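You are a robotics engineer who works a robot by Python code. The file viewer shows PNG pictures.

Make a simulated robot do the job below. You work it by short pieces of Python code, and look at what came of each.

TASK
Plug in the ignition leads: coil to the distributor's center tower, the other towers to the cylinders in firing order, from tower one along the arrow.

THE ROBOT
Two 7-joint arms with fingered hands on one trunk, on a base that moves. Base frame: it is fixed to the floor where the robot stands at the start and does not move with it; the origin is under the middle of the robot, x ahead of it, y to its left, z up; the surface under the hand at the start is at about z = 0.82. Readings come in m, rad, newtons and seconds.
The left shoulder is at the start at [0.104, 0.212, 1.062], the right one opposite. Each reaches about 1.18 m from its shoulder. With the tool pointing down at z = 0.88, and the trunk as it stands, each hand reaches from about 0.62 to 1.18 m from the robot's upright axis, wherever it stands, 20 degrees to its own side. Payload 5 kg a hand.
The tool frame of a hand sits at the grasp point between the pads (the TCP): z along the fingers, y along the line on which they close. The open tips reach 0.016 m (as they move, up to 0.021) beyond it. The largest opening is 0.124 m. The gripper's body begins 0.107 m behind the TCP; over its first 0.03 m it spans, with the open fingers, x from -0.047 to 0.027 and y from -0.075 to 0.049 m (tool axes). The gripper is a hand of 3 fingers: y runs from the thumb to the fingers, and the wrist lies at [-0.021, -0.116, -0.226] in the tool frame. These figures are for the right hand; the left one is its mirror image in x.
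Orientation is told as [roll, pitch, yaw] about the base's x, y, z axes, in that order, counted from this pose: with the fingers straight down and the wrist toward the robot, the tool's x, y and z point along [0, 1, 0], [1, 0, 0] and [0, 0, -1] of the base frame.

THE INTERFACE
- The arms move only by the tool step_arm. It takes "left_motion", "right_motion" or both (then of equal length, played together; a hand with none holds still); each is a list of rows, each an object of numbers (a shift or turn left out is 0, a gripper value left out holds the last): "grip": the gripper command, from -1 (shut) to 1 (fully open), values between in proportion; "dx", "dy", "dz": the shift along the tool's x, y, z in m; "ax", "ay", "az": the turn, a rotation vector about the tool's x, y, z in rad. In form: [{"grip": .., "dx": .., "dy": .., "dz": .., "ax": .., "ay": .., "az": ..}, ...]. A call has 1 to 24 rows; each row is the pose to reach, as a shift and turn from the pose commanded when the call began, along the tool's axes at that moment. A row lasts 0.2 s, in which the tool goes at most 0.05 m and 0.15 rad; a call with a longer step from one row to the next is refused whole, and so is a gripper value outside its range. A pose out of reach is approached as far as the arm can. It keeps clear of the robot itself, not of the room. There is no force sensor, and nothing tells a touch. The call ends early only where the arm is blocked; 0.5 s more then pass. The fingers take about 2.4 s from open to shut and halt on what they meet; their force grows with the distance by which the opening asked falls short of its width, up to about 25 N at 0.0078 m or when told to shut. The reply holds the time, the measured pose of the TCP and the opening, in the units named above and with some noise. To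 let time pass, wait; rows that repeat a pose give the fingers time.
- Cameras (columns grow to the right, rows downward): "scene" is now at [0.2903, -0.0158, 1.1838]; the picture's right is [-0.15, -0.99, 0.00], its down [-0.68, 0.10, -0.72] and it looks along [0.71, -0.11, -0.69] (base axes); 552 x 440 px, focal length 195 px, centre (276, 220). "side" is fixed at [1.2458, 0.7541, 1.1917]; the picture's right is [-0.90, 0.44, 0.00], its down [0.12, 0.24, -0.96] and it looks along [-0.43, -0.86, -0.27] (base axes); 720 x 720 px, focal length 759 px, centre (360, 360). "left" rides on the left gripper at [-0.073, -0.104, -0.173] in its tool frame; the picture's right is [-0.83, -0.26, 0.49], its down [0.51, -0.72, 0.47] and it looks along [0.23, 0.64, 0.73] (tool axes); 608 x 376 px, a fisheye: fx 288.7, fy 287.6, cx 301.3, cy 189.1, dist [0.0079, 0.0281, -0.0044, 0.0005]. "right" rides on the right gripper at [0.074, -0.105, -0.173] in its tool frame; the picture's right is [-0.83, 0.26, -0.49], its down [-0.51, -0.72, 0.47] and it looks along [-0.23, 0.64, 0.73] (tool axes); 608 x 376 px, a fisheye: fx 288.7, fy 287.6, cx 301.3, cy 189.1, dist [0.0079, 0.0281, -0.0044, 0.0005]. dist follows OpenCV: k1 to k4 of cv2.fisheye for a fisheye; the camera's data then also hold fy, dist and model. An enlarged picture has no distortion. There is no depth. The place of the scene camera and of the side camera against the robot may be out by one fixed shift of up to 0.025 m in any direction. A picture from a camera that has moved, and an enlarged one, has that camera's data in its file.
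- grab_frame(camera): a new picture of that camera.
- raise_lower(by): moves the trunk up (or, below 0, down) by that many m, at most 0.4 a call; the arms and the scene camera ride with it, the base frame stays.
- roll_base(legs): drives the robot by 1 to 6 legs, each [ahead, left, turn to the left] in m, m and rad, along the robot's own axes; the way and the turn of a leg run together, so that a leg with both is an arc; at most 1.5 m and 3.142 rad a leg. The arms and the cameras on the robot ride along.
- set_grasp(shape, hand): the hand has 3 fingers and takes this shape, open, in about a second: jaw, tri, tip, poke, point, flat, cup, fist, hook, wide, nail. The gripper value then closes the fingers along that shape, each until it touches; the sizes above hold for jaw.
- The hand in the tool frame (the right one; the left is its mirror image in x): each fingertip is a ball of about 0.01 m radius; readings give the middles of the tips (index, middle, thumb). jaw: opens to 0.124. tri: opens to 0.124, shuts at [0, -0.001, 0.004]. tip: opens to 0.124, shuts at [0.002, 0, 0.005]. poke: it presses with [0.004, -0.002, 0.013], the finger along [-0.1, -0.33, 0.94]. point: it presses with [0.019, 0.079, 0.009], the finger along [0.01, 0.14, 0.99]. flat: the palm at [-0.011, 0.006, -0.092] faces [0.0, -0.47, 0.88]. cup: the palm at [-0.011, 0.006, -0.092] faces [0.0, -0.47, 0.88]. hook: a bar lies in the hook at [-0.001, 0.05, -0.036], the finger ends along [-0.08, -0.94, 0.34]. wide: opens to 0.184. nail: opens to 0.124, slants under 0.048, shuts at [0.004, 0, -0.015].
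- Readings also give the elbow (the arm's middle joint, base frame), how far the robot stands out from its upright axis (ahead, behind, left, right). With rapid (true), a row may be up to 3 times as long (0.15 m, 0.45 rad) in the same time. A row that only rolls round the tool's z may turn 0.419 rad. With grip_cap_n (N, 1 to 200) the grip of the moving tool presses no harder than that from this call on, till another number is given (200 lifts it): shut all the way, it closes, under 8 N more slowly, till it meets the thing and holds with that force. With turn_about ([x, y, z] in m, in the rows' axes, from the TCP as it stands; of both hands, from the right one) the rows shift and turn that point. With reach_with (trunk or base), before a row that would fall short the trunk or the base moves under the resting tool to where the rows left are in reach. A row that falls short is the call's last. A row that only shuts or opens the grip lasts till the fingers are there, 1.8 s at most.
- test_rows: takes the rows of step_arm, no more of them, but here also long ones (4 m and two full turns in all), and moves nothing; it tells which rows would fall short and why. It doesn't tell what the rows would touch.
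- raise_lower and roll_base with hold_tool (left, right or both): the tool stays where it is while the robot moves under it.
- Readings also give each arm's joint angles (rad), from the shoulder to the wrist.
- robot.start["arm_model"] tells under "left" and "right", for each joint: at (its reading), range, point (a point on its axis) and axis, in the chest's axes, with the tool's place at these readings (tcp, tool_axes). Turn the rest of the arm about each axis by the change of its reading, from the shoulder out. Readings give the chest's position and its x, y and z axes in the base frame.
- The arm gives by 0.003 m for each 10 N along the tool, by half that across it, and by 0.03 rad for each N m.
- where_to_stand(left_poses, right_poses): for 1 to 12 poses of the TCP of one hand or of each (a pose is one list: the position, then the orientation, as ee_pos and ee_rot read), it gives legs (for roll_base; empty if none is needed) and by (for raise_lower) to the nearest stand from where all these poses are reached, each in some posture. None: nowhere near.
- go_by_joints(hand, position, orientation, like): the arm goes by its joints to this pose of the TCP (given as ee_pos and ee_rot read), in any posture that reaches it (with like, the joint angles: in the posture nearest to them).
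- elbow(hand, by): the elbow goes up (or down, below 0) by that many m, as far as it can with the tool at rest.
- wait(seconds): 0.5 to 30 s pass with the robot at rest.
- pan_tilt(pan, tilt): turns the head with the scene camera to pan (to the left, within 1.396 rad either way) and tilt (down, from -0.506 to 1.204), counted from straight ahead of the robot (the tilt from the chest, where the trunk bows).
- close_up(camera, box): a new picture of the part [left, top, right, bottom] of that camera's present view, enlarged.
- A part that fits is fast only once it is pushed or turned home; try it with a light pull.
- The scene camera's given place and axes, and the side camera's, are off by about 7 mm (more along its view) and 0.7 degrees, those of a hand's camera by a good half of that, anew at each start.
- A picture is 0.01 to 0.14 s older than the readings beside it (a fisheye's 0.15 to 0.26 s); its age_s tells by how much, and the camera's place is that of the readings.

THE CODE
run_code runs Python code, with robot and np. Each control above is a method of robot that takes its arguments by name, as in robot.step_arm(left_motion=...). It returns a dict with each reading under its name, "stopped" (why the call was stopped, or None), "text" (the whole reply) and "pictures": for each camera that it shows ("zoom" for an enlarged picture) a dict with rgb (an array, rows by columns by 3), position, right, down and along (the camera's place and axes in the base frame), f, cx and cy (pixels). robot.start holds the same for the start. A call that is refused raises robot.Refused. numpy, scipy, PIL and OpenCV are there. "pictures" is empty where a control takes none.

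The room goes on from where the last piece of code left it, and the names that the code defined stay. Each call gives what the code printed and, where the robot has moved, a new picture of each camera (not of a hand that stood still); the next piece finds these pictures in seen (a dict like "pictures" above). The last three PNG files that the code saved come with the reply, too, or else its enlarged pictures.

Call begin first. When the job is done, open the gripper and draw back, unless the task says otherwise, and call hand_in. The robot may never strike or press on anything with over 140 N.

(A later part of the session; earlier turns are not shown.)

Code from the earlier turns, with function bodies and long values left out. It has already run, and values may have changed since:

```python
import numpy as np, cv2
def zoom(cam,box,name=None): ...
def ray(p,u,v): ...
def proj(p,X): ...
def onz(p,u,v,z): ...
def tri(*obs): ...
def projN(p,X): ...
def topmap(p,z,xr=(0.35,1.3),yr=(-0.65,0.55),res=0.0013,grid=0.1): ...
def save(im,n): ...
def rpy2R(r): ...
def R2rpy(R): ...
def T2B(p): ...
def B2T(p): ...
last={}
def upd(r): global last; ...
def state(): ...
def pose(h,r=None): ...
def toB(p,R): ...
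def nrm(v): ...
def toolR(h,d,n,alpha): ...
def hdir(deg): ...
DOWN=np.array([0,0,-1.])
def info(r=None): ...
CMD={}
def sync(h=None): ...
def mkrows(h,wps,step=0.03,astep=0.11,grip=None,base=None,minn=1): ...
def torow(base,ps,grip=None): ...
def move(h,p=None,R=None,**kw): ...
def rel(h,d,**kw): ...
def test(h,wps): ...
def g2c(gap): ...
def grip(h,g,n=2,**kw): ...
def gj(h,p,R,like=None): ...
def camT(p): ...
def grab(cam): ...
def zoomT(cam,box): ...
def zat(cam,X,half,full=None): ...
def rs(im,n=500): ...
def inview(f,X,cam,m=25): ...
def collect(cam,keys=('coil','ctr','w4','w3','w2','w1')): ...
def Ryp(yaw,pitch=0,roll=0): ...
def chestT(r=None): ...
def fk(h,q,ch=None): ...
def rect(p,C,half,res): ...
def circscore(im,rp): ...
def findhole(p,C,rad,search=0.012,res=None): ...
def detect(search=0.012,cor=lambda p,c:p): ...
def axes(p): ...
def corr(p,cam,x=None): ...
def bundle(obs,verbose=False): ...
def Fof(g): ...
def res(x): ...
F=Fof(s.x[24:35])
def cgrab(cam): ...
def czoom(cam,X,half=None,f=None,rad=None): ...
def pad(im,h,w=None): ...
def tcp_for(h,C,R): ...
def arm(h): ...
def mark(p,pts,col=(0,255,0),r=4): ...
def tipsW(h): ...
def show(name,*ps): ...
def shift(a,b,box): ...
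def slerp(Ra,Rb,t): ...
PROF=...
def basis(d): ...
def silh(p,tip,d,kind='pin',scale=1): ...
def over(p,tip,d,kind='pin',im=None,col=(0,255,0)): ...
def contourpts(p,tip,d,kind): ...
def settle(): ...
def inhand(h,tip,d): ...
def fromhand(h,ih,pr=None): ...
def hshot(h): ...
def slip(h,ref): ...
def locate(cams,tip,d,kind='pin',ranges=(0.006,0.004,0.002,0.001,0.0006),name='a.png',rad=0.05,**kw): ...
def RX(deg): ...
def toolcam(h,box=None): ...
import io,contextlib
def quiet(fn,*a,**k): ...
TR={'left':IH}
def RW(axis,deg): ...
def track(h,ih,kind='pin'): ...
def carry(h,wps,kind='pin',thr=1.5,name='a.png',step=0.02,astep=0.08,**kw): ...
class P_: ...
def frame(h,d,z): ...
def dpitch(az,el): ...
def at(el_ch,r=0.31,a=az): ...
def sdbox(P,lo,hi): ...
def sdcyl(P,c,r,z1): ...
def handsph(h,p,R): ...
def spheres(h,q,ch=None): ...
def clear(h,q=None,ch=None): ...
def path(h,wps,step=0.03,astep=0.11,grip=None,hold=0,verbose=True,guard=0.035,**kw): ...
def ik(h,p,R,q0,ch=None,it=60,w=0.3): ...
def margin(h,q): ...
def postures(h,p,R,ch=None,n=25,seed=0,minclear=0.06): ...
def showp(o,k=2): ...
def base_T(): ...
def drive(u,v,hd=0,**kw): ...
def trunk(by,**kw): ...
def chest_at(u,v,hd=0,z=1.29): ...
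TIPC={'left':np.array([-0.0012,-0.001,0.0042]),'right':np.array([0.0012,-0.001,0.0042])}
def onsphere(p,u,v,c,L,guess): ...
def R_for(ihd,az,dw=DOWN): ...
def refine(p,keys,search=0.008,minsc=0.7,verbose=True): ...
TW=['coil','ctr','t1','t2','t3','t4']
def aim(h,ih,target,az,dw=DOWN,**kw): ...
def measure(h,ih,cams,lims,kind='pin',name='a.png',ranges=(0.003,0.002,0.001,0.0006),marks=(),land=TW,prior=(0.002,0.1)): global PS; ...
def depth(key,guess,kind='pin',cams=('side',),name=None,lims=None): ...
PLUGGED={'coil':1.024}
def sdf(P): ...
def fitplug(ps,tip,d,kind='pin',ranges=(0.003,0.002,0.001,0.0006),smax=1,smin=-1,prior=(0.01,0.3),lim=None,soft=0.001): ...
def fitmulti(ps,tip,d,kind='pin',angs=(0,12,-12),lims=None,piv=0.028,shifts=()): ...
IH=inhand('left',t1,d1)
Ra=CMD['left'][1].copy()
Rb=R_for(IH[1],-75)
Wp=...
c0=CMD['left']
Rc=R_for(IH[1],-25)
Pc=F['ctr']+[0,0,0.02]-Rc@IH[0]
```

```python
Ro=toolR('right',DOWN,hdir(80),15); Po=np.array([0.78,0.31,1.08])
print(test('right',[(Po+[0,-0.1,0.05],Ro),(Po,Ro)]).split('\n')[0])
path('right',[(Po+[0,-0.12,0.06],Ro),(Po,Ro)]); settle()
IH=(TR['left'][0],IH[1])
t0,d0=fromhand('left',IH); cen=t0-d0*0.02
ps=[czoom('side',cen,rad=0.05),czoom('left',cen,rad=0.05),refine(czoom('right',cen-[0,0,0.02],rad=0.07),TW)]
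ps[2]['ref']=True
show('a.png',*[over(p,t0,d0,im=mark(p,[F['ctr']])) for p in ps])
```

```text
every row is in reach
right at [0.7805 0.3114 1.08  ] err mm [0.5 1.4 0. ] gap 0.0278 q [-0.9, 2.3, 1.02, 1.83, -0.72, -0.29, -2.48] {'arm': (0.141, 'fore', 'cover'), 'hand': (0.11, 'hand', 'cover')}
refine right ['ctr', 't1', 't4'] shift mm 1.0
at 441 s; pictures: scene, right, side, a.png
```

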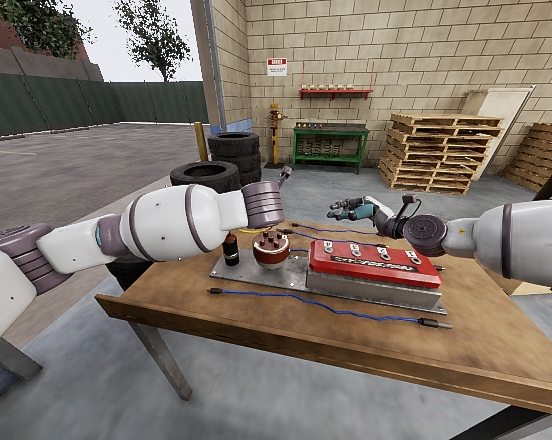

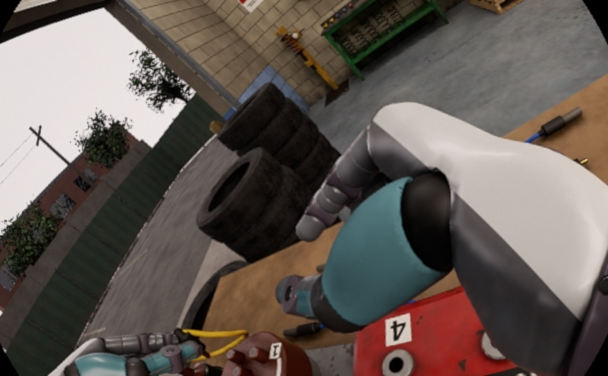

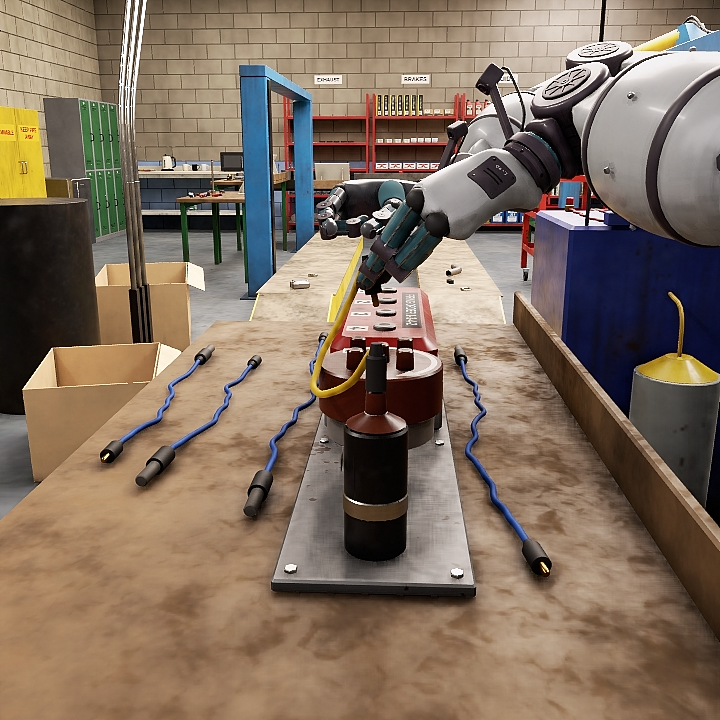

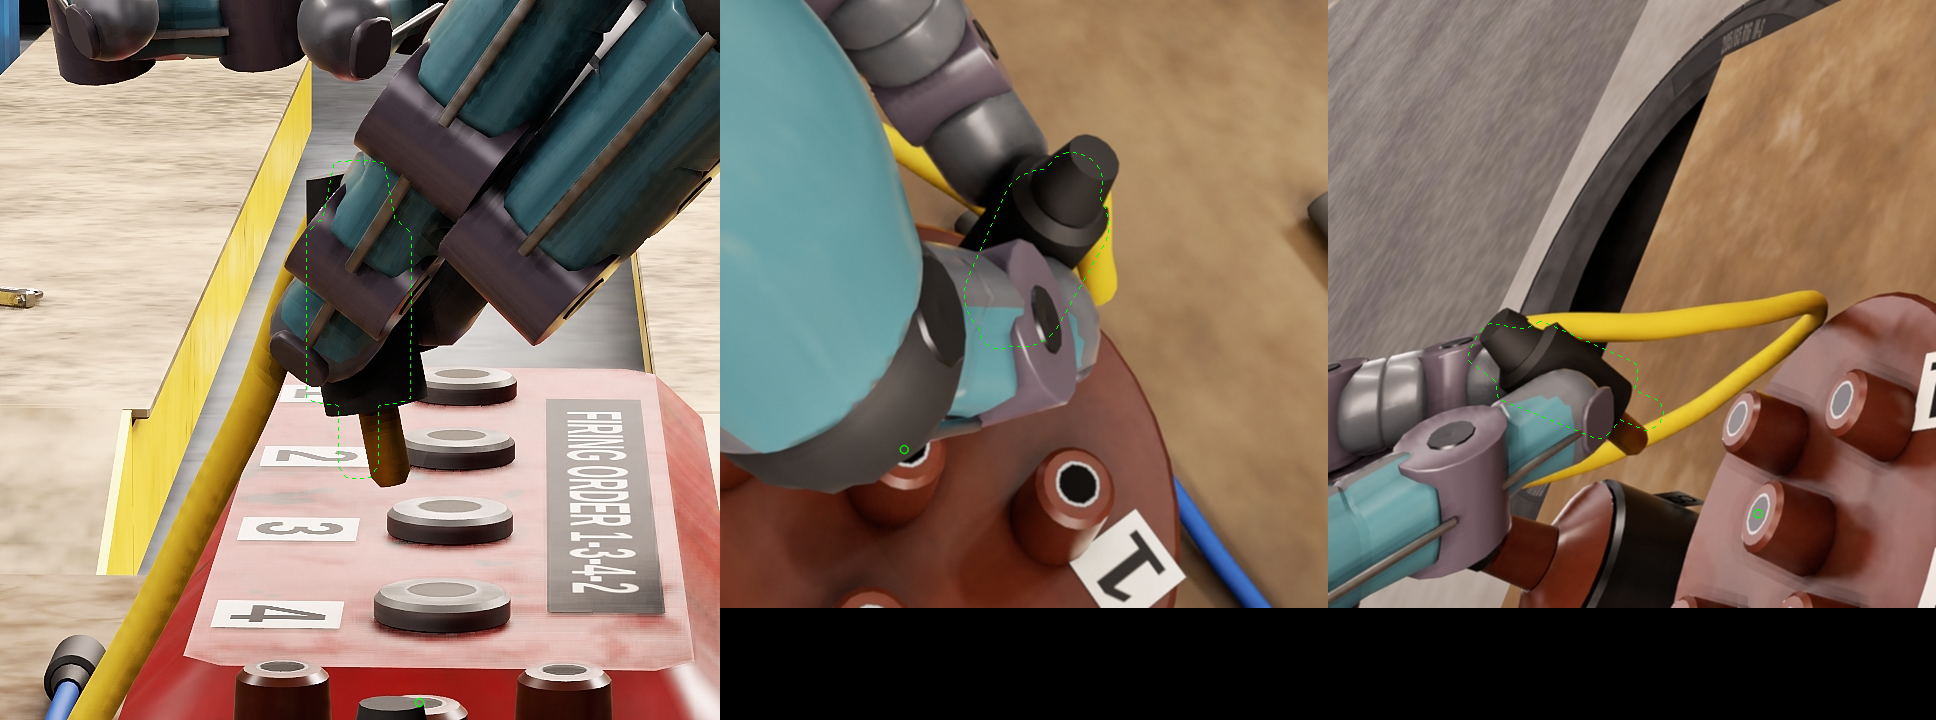

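```python
tg=tri((ps[0],391,484),(ps[2],315,443)); tl=tri((ps[1],373,158),(ps[2],170,325)); print(tg,tl,np.linalg.norm(tg[0]-tl[0]))
t1,d1=fitplug(ps,tg[0],tg[0]-tl[0],ranges=(0.002,0.001,0.0006),lim=[(0,0.02),(0.034,1),None])
IH=inhand('left',t1,d1); print(IH,IH[0]-IH[1]*0.03)
def measure(h,ih,cams,lims=None,kind='pin',name='a.png',marks=(),land=None,multi=True,look=None):
    t0,d0=fromhand(h,ih); L=PROF[kind][-1][0]; cen=t0-d0*L*0.35; ps=[]
    land=land or (TW if kind=='pin' else ['w1','w2','w3','w4'])
    for c in cams:
        p=czoom(c,cen,rad=0.05 if kind=='pin' else 0.07)
        if c not in('side',h):
            q=refine(p,land,0.006); q['ref']=q is not p; p=q
        ps.append(p)
    piv=0.03 if kind=='pin' else 0.06
    t,d=fitmulti(ps,t0,d0,kind,angs=(0,8,-8) if multi else (0,),lims=lims,piv=piv)
    ims=[]
    for p in ps:
        im=over(p,t,d,kind,im=mark(p,marks,(255,0,0),2))
        if p['cam']=='scene':
            k=int((0.06 if kind=='pin' else 0.09)*p['f']/np.linalg.norm(cen-p['position'])); uv=proj(p,cen).astype(int); k=min(k,220)
            x0=int(np.clip(uv[0]-k,0,im.shape[1]-2*k));y0=int(np.clip(uv[1]-k,0,im.shape[0]-2*k)); im=cv2.resize(im[y0:y0+2*k,x0:x0+2*k],(608,608),interpolation=cv2.INTER_CUBIC)
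        ims.append(im)
    if name: show(name,*ims)
    global PS; PS=ps
    return t,d
move('right',Po+[0.0,-0.02,0.02],toolR('right',DOWN,hdir(85),35))
aim('left',IH,F['ctr']+[0,0,0.012],-25)
LM=[(0,0.02),(0.034,1),None]
t1,d1=measure('left',IH,['side','left','right'],LM,marks=[F['ctr']])
print((t1-F['ctr'])*1000,inhand('left',t1,d1))
```

```text
(array([0.7377, 0.5119, 1.0212]), array([0.0002, 0.0002])) (array([0.7491, 0.5102, 1.0729]), array([0.0006, 0.0006])) 0.05303949076188856
fit tip [0.7371 0.5124 1.0212] d [-0.203  0.062 -0.977] off [-0.5  1.2] n 235 inl 0.87
(array([0.0225, 0.0009, 0.0241]), array([0.837 , 0.0291, 0.5464])) [-0.0026 -0.      0.0077]
right at [0.7792 0.2903 1.1009] err mm [-0.8  0.3  0.9] gap 0.0278 q [-0.52, 2.45, 0.67, 1.8, -0.56, -0.09, -2.57] {'arm': (0.233, 'fore', 'cover'), 'hand': (0.156, 'hand', 'cover')}
left at [0.7236 0.514  1.0251] err mm [-1.6  1.6 -0.6] gap 0.0129 q [1.61, 0.86, -1.33, 2.17, 0.19, -1.6, 2.72] {'arm': (0.142, 'fore', 'lip'), 'hand': (0.057, 'hand', 'dist')}
refine right ['ctr', 't1', 't2', 't3', 't4'] shift mm 0.7
multi fit tip [0.7319 0.5087 0.9937] d [-0.007  0.002 -1.   ] off [-0.2  0.8] n 231 inl 0.88
[-0.4869 -0.4016 12.1106] (array([0.0226, 0.0003, 0.0238]), array([0.8411, 0.0282, 0.5401]))
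at 444 s; pictures: scene, right, left, side, a.png
```

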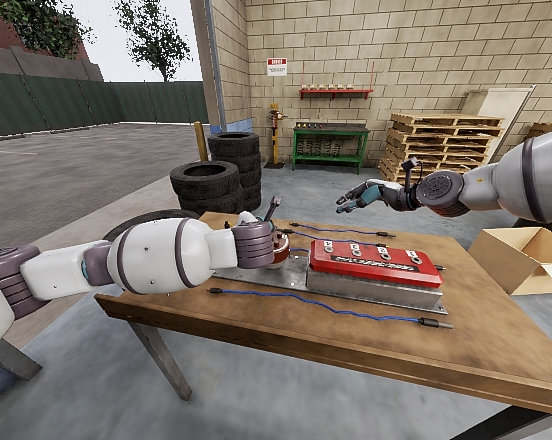

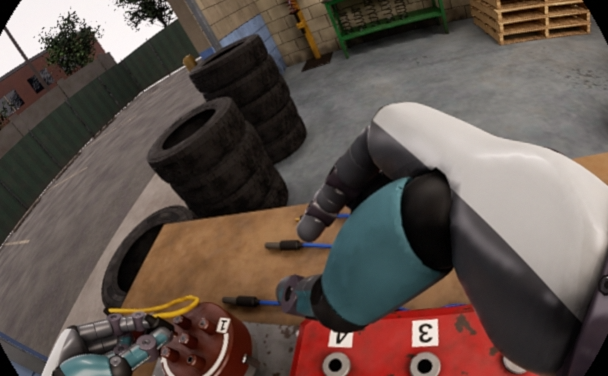

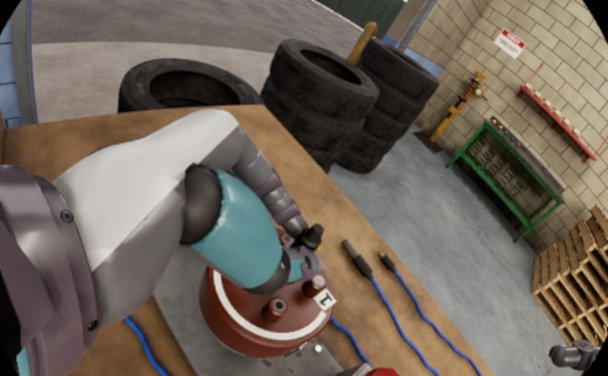

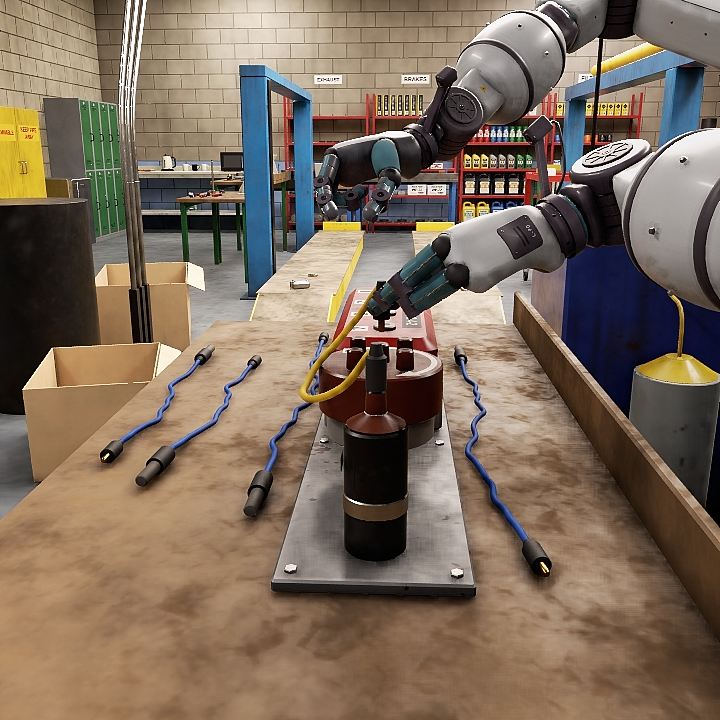

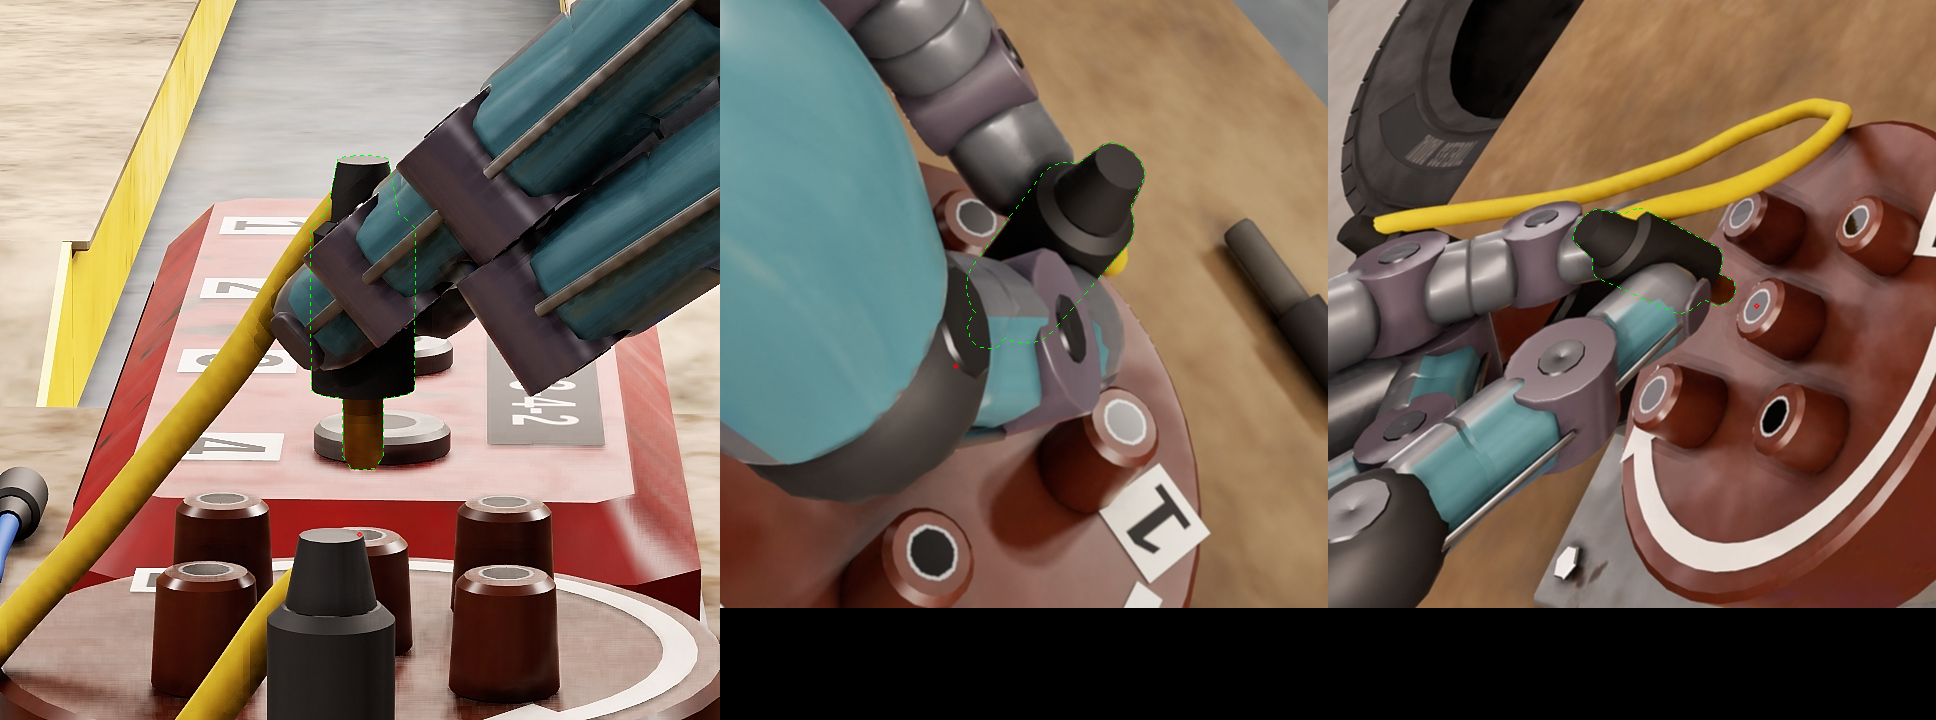

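```python
FULL={'pin':0.014}
def press(h,key,t,d,cams,kind='pin',maxerr=0.012,step=0.003,n=8,name='b.png',lims=None):
    L=PROF[kind][-1][0]; ims=[]; hist=[]
    for i in range(n):
        if not rel(h,[0,0,-step],step=0.004,verbose=False): break
        settle(); ps=[]
        for c in cams:
            p=czoom(c,F[key]+[0,0,0.02 if kind=='pin' else 0.03],rad=0.05 if kind=='pin' else 0.06)
            if c not in('side',h):
                q=refine(p,[k for k in (TW if kind=='pin' else ['w1','w2','w3','w4']) if k!=key and k not in PLUGGED],0.004,verbose=False); q['ref']=q is not p; p=q
            ps.append(p)
        best=None
        for g in (0,0.0025,0.005):
            buf=io.StringIO()
            with contextlib.redirect_stdout(buf): tt,dd=fitplug(ps,t+[0,0,-g],d,kind,ranges=(0.0015,0.001,0.0006),lim=lims or [(L-0.02,1)]*len(ps),prior=(0.003,0.05))
            s=buf.getvalue().split(); sc=int(s[-3])*float(s[-1])
            if best is None or sc>best[0]: best=(sc,tt,dd)
        sc,t,d=best; err=pose(h)[0]-CMD[h][0]
        print('tip mm',((t-F[key])*1000).round(1),'d',d[:2].round(2),'score',round(sc),'err',(err*1000).round(1),'tips',(np.array(last[h+'_fingertips'])[::2]*1000).round().astype(int).tolist())
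        ims.append(rs(over(ps[0],t,d,kind),330))
        if F[key][2]-t[2]>FULL[kind]-0.0009 or err[2]>maxerr or np.hypot(*d[:2])>0.16: break
    save(np.hstack(ims[-6:]),name); show('a.png',*[over(p,t,d,kind) for p in ps])
    return t,d
IH=inhand('left',t1,d1)
aim('left',IH,F['ctr']+[0,0,0.001],-25,step=0.005)
t1,d1=measure('left',IH,['side','left','right'],LM,marks=[F['ctr']],multi=False,name='c.png'); print((t1-F['ctr'])*1000,d1)
if np.hypot(*(t1-F['ctr'])[:2])<0.0012:
    t1,d1=press('left','ctr',t1,d1,['side','right'],n=9)
```

```text
left at [0.7246 0.5134 1.0139] err mm [-0.8  0.6 -0.6] gap 0.0129 q [1.59, 0.86, -1.33, 2.17, 0.16, -1.59, 2.72] {'arm': (0.132, 'fore', 'lip'), 'hand': (0.046, 'hand', 'dist')}
refine right ['t1', 't2'] shift mm 1.2
multi fit tip [0.7323 0.5103 0.9833] d [ 0.003  0.011 -1.   ] off [-0.2  1.3] n 223 inl 0.89
[-0.0673  1.256   1.6985] [ 0.0031  0.0112 -0.9999]
at 446 s; pictures: scene, left, side, c.png
```

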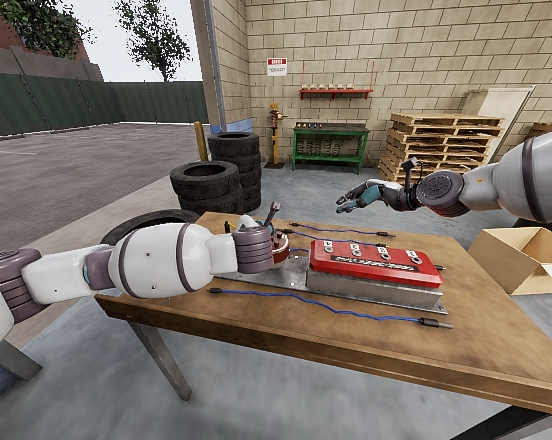

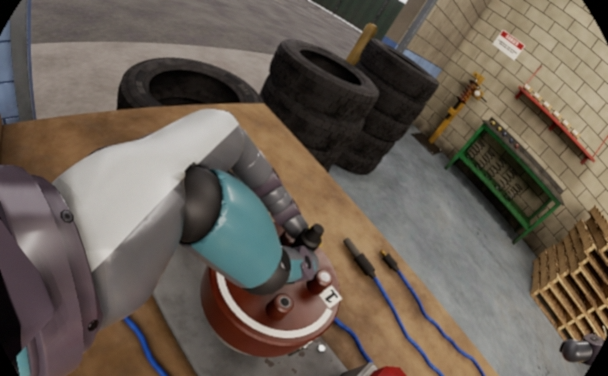

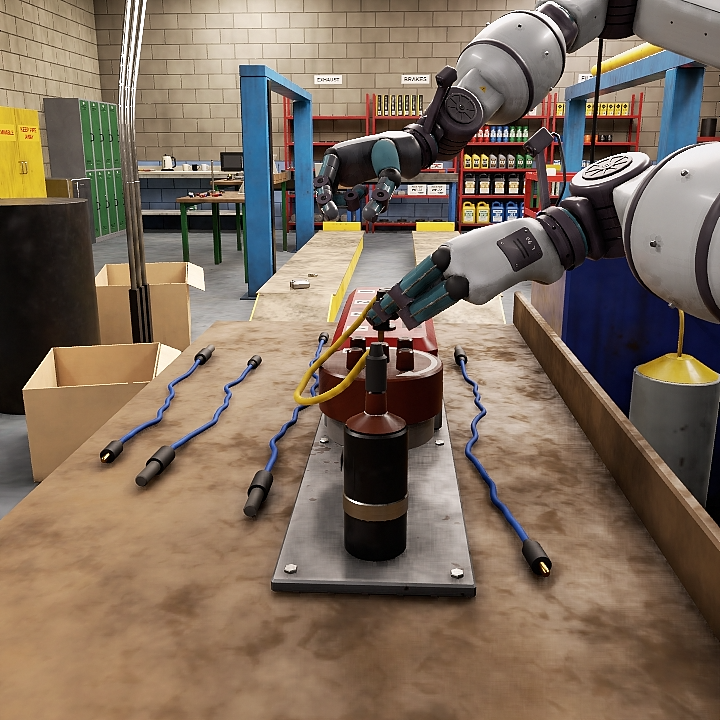

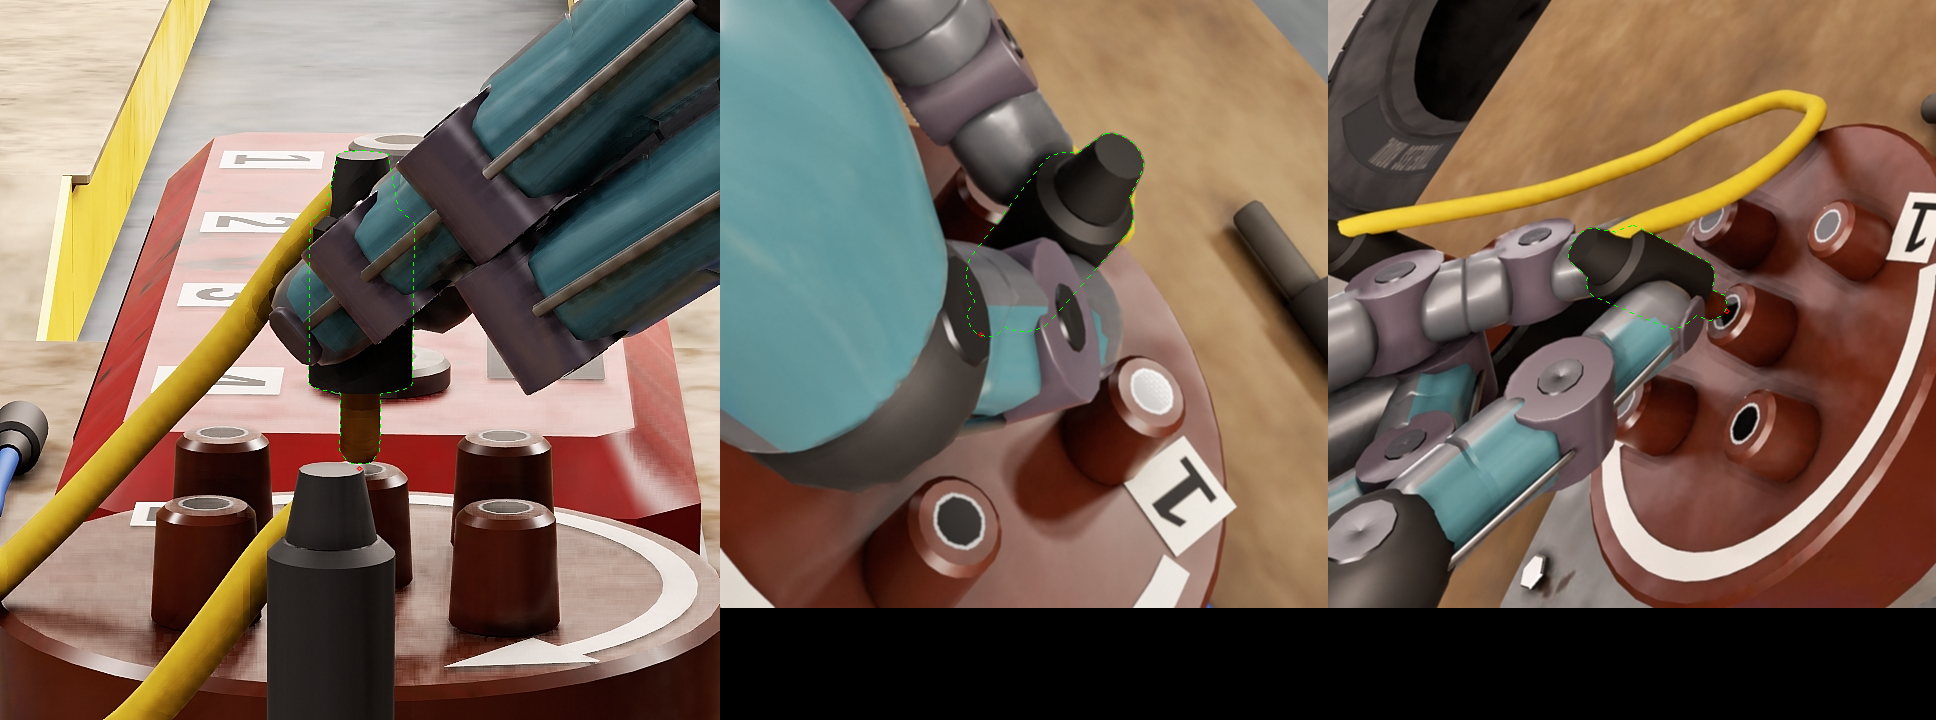

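```python
rel('left',[0,-0.0009,0],verbose=False)
t1,d1=press('left','ctr',t1+[0,-0.0009,0],d1,['side','right'],n=9,lims=[(0.044,1),(0.03,1)])
```

```text
tip mm [ 0.  -0.2 -1.7] d [-0.   -0.01] score 73 err [-0.2  1.8  1. ] tips [[-2, 16, 5], [0, -17, 4]]
tip mm [-0.7 -2.4 -2.2] d [-0.01 -0.01] score 65 err [-1.9  1.1  0.7] tips [[-3, 15, 5], [0, -17, 4]]
tip mm [-0.3 -1.1 -6.4] d [ 0.   -0.01] score 85 err [-0.7  0.1  0.6] tips [[-4, 15, 5], [0, -16, 3]]
tip mm [-0.1 -0.9 -7.9] d [ 0.02 -0.01] score 82 err [-1.3  2.8  1. ] tips [[-4, 15, 5], [0, -16, 3]]
tip mm [-0.4 -2.  -8. ] d [ 0.01 -0.01] score 76 err [-0.9  0.5  3.1] tips [[-4, 15, 5], [-1, -16, 3]]
tip mm [-0.1 -0.9 -9.8] d [ 0.   -0.04] score 72 err [-1.4  1.7  4.5] tips [[-4, 15, 5], [-2, -17, 3]]
tip mm [ -0.   -1.2 -13. ] d [ 0.01 -0.04] score 73 err [-1.4  2.3  3.5] tips [[-4, 15, 6], [-2, -17, 3]]
tip mm [ -0.1  -2.1 -13.6] d [ 0.   -0.03] score 77 err [-0.4  2.6  4.8] tips [[-4, 15, 5], [-2, -17, 3]]
at 455 s; pictures: scene, left, side, b.png, a.png
```

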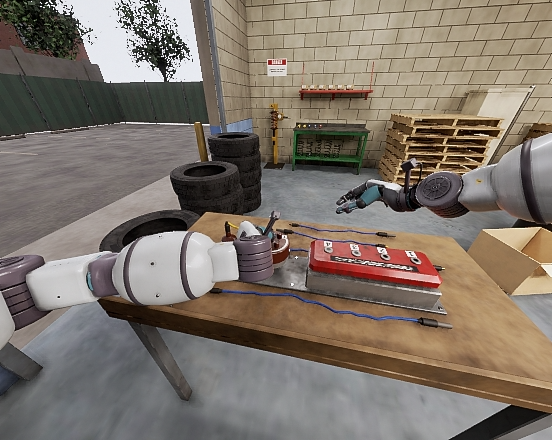

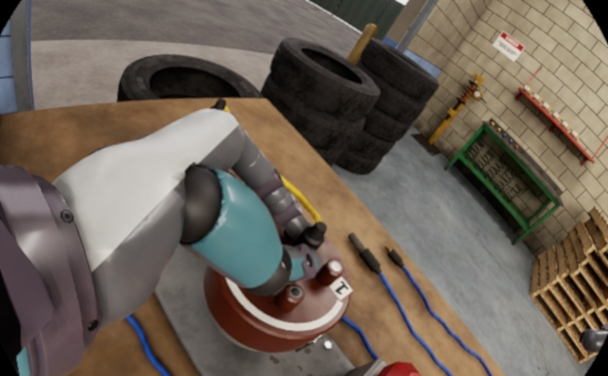

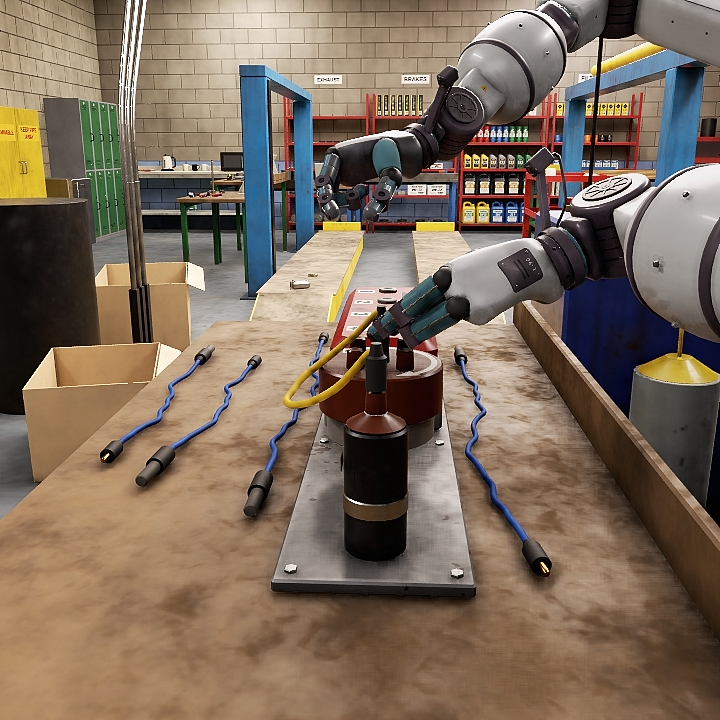

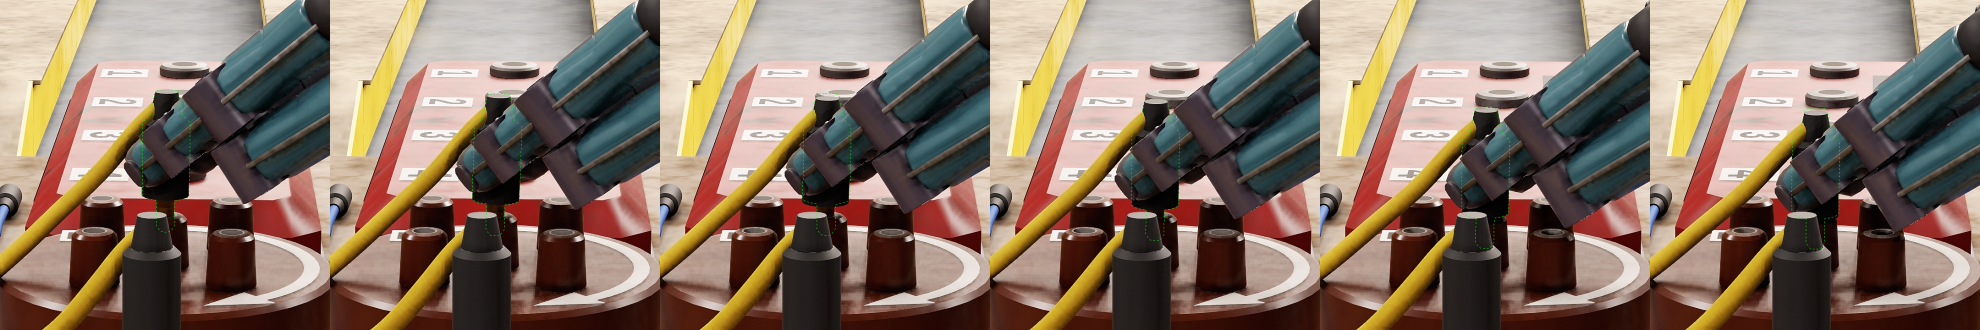

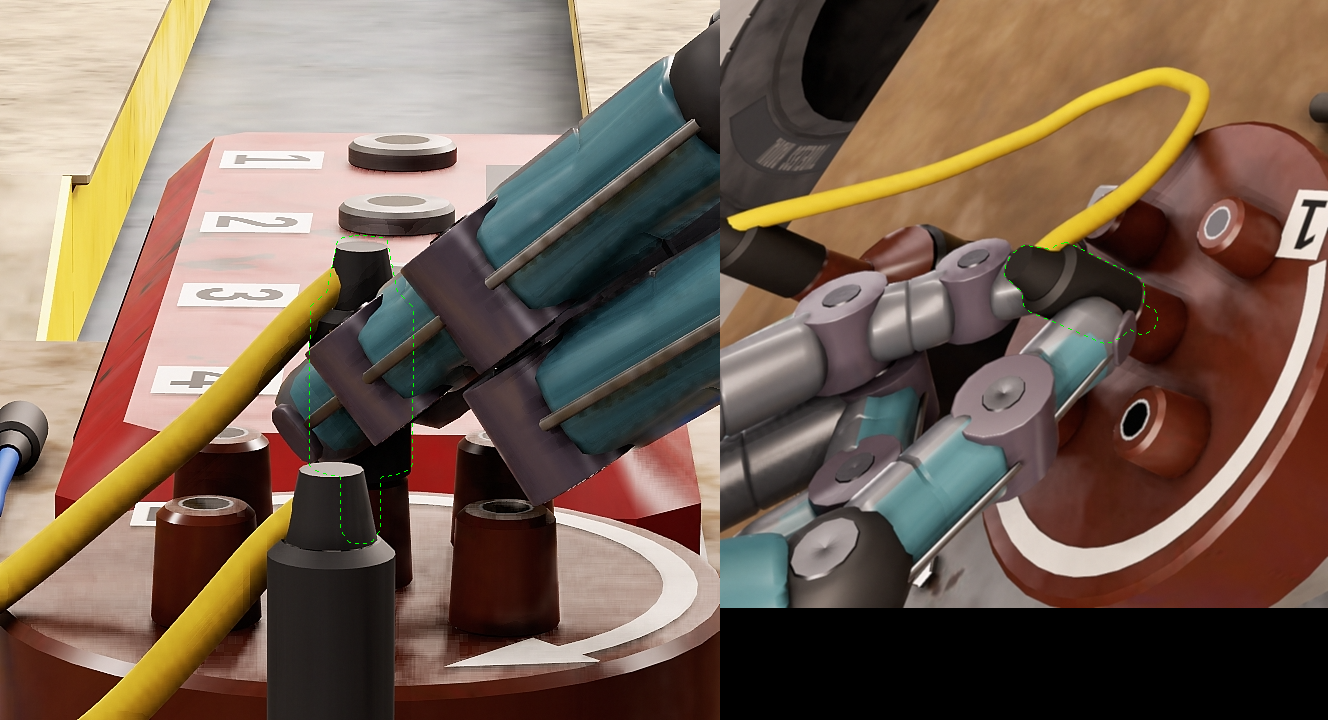

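```python
def finish(h,key,kind='pin',gap=0.04,extra=0.002,back=0.05,up=0.04):
    rel(h,[0,0,-extra],verbose=False); settle(); e=(pose(h)[0]-CMD[h][0])[2]; out=[]
    dep,_=depth(key,FULL[kind],kind); out.append((round(dep*1000,1),round(e*1000,1)))
    rel(h,[0,0,max(e,0)+0.0025],step=0.004,verbose=False); settle(); e=(pose(h)[0]-CMD[h][0])[2]
    dep,_=depth(key,FULL[kind],kind); out.append((round(dep*1000,1),round(e*1000,1))); print('pressed, pulled (depth, arm give):',out)
    rel(h,[0,0,-0.002],verbose=False)
    grip(h,g2c(gap),grip_cap_n=12)
    z=CMD[h][1][:,2]; zz=nrm([z[0],z[1],0])
    rel(h,-zz*back+[0,0,up],step=0.012,verbose=False); rel(h,-zz*0.02+[0,0,0.07]); settle()
    PLUGGED[key]=F[key][2]+PROF[kind][-1][0]-FULL[kind]+0.002
finish('left','ctr')
t=F['ctr']-[0,0,0.014]
show('a.png',*[over(p,t,DOWN) for p in (czoom('side',F['ctr'],60),refine(czoom('right',F['ctr'],rad=0.07),TW),refine(czoom('scene',F['ctr'],46),TW))])
```

```text
pressed, pulled (depth, arm give): [(np.float64(15.4), np.float64(6.0)), (np.float64(9.7), np.float64(0.5))]
gap 0.0391 tips [[-0.0006, 0.0299, 0.0062], [0.0128, -0.0041, -0.057], [-0.0001, -0.0311, 0.0032]] None
left at [0.6604 0.5449 1.1063] err mm [-1.6  3.5  1.3] gap 0.0391 q [1.64, 0.97, -1.2, 2.37, 0.31, -1.72, 2.66] {'arm': (0.203, 'upper', 'lip'), 'hand': (0.121, 'hand', 'p_coil')}
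refine right ['t1', 't2', 't3'] shift mm 1.1
refine scene ['t1', 't2', 't3', 't4'] shift mm 1.1
at 464 s; pictures: scene, left, side, a.png
```

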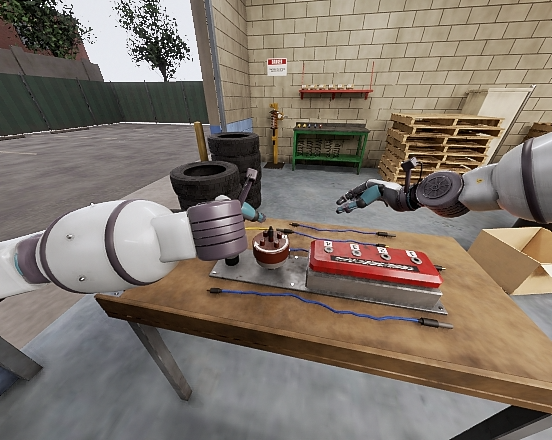

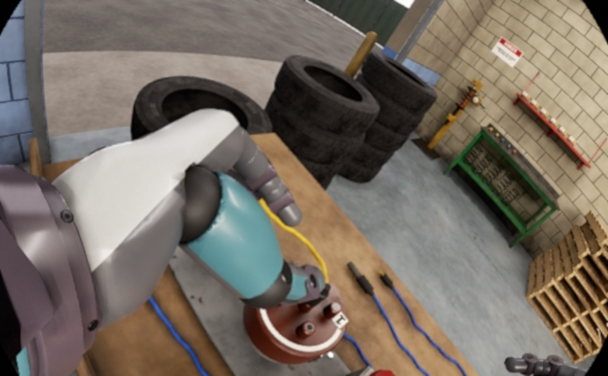

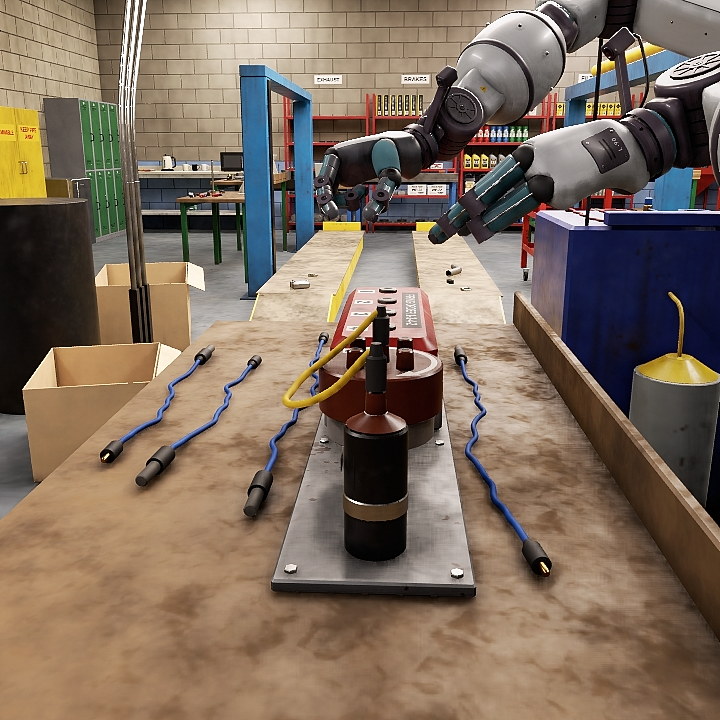

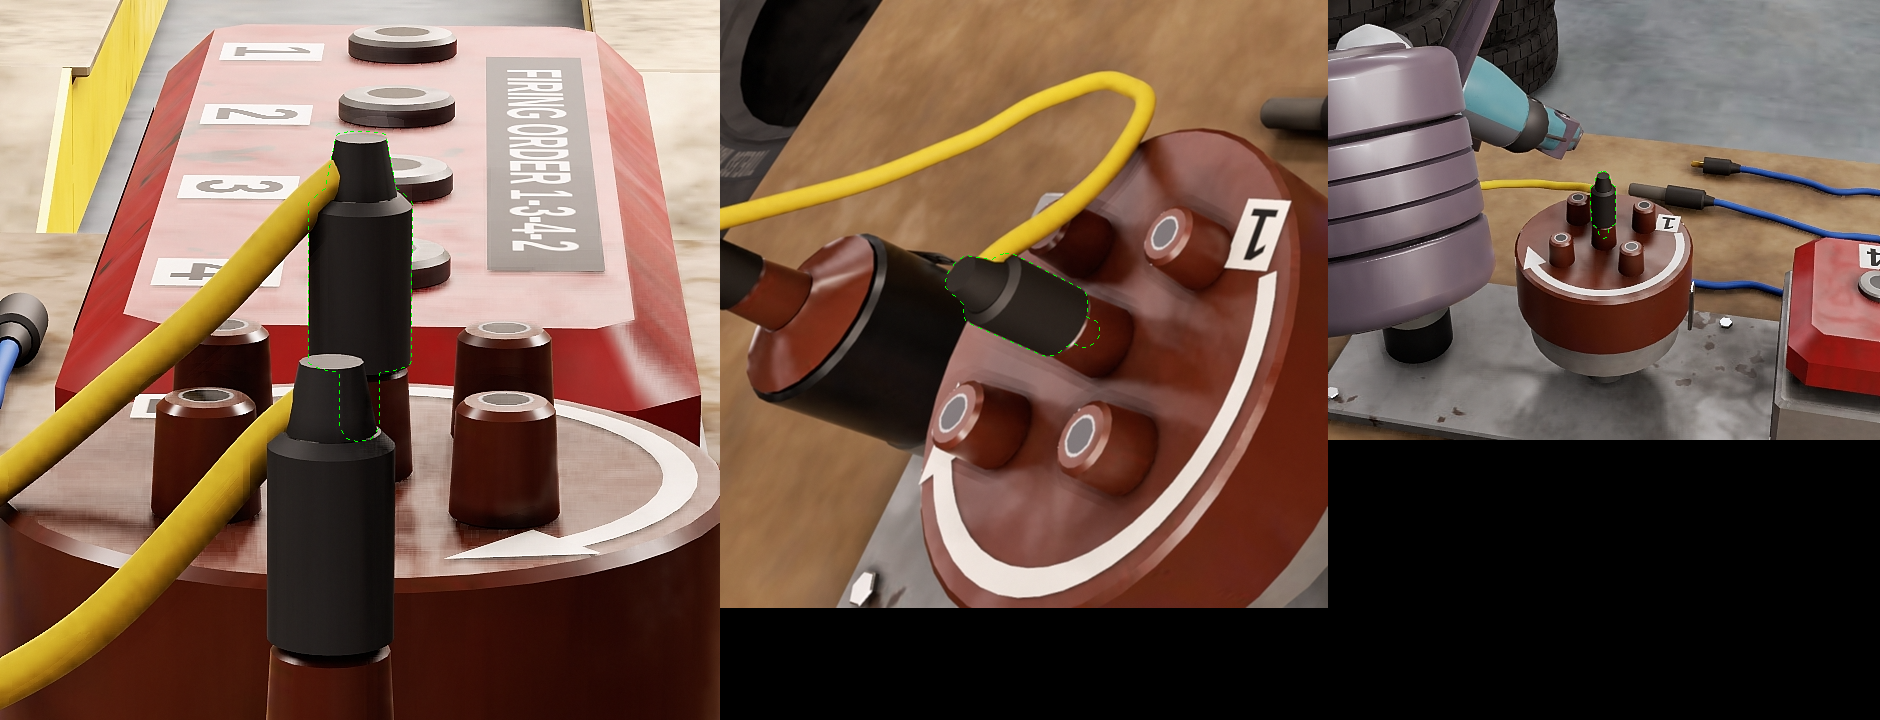

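```python
import inspect
print(PROF, FULL, TIPC)
info()
```

```text
{'pin': [(0, 0.0022), (0.002, 0.0035), (0.014, 0.0035), (0.014, 0.009), (0.042, 0.009), (0.044, 0.007), (0.044, 0.0063), (0.054, 0.0043)]} {'pin': 0.014} {'left': array([-0.0012, -0.001 ,  0.0042]), 'right': array([ 0.0012, -0.001 ,  0.0042])}
left p [0.6603 0.5449 1.106 ] z [ 0.763 -0.353 -0.541] x [-0.503  0.201 -0.841] gap 0.0391 tip elbow [0.299 0.939 1.136] 
   q [1.635, 0.97, -1.203, 2.37, 0.311, -1.716, 2.662] tips [[-0.0006, 0.0299, 0.0062], [0.0128, -0.0041, -0.057], [-0.0001, -0.0311, 0.0032]]
right p [0.7802 0.2903 1.0997] z [ 0.071  0.815 -0.575] x [0.051 0.573 0.818] gap 0.0278 tip elbow [ 0.359 -0.147  1.432] 
   q [-0.513, 2.452, 0.665, 1.803, -0.562, -0.093, -2.569] tips [[0.0017, 0.0235, 0.0051], [-0.0127, -0.0031, -0.0563], [0.0003, -0.0259, 0.0041]]
base [-0.0511  0.3527] 0.002 chest [0.002  0.3494 1.2513] trunk [-0.437, 0.126] stopped None t 464.3
at 464 s; pictures: none, as the robot has not moved
```

```python
sc=cgrab('scene'); sd=cgrab('side')
show('a.png',rs(sc['rgb'],2) if False else cv2.resize(sc['rgb'],None,fx=2,fy=2,interpolation=cv2.INTER_CUBIC),sd)
```

```text
at 464 s; pictures: a.png
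```

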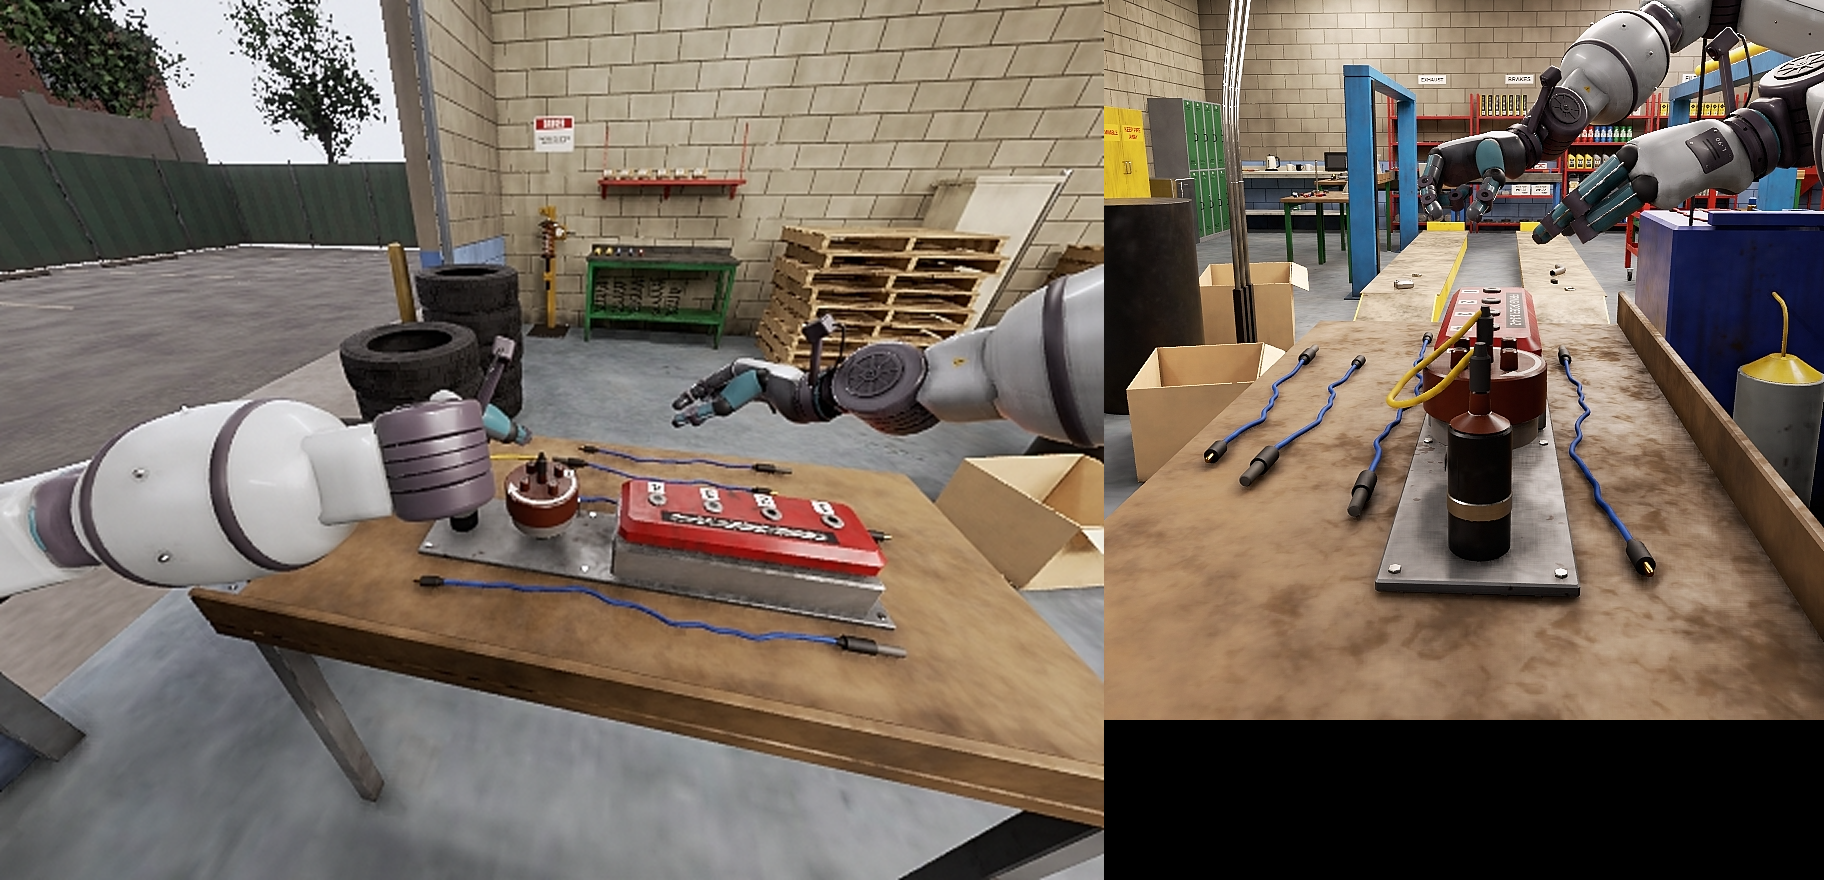

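```python
z1=czoom('side',[0.985,0.505,0.83],rad=0.06); z2=czoom('side',[0.85,0.58,0.83],rad=0.06); z3=czoom('scene',[0.6,-0.01,0.83],rad=0.06)
show('a.png',z1,z2,z3)
z4=czoom('right',[0.9,0.52,0.83],rad=0.15)
z5=czoom('right',F['ctr'],rad=0.07)
z6=czoom('left',F['ctr'],rad=0.07)
show('b.png',z4,z5,z6)
```

```text
scaled 0.998995983935743
at 464 s; pictures: a.png, b.png
```

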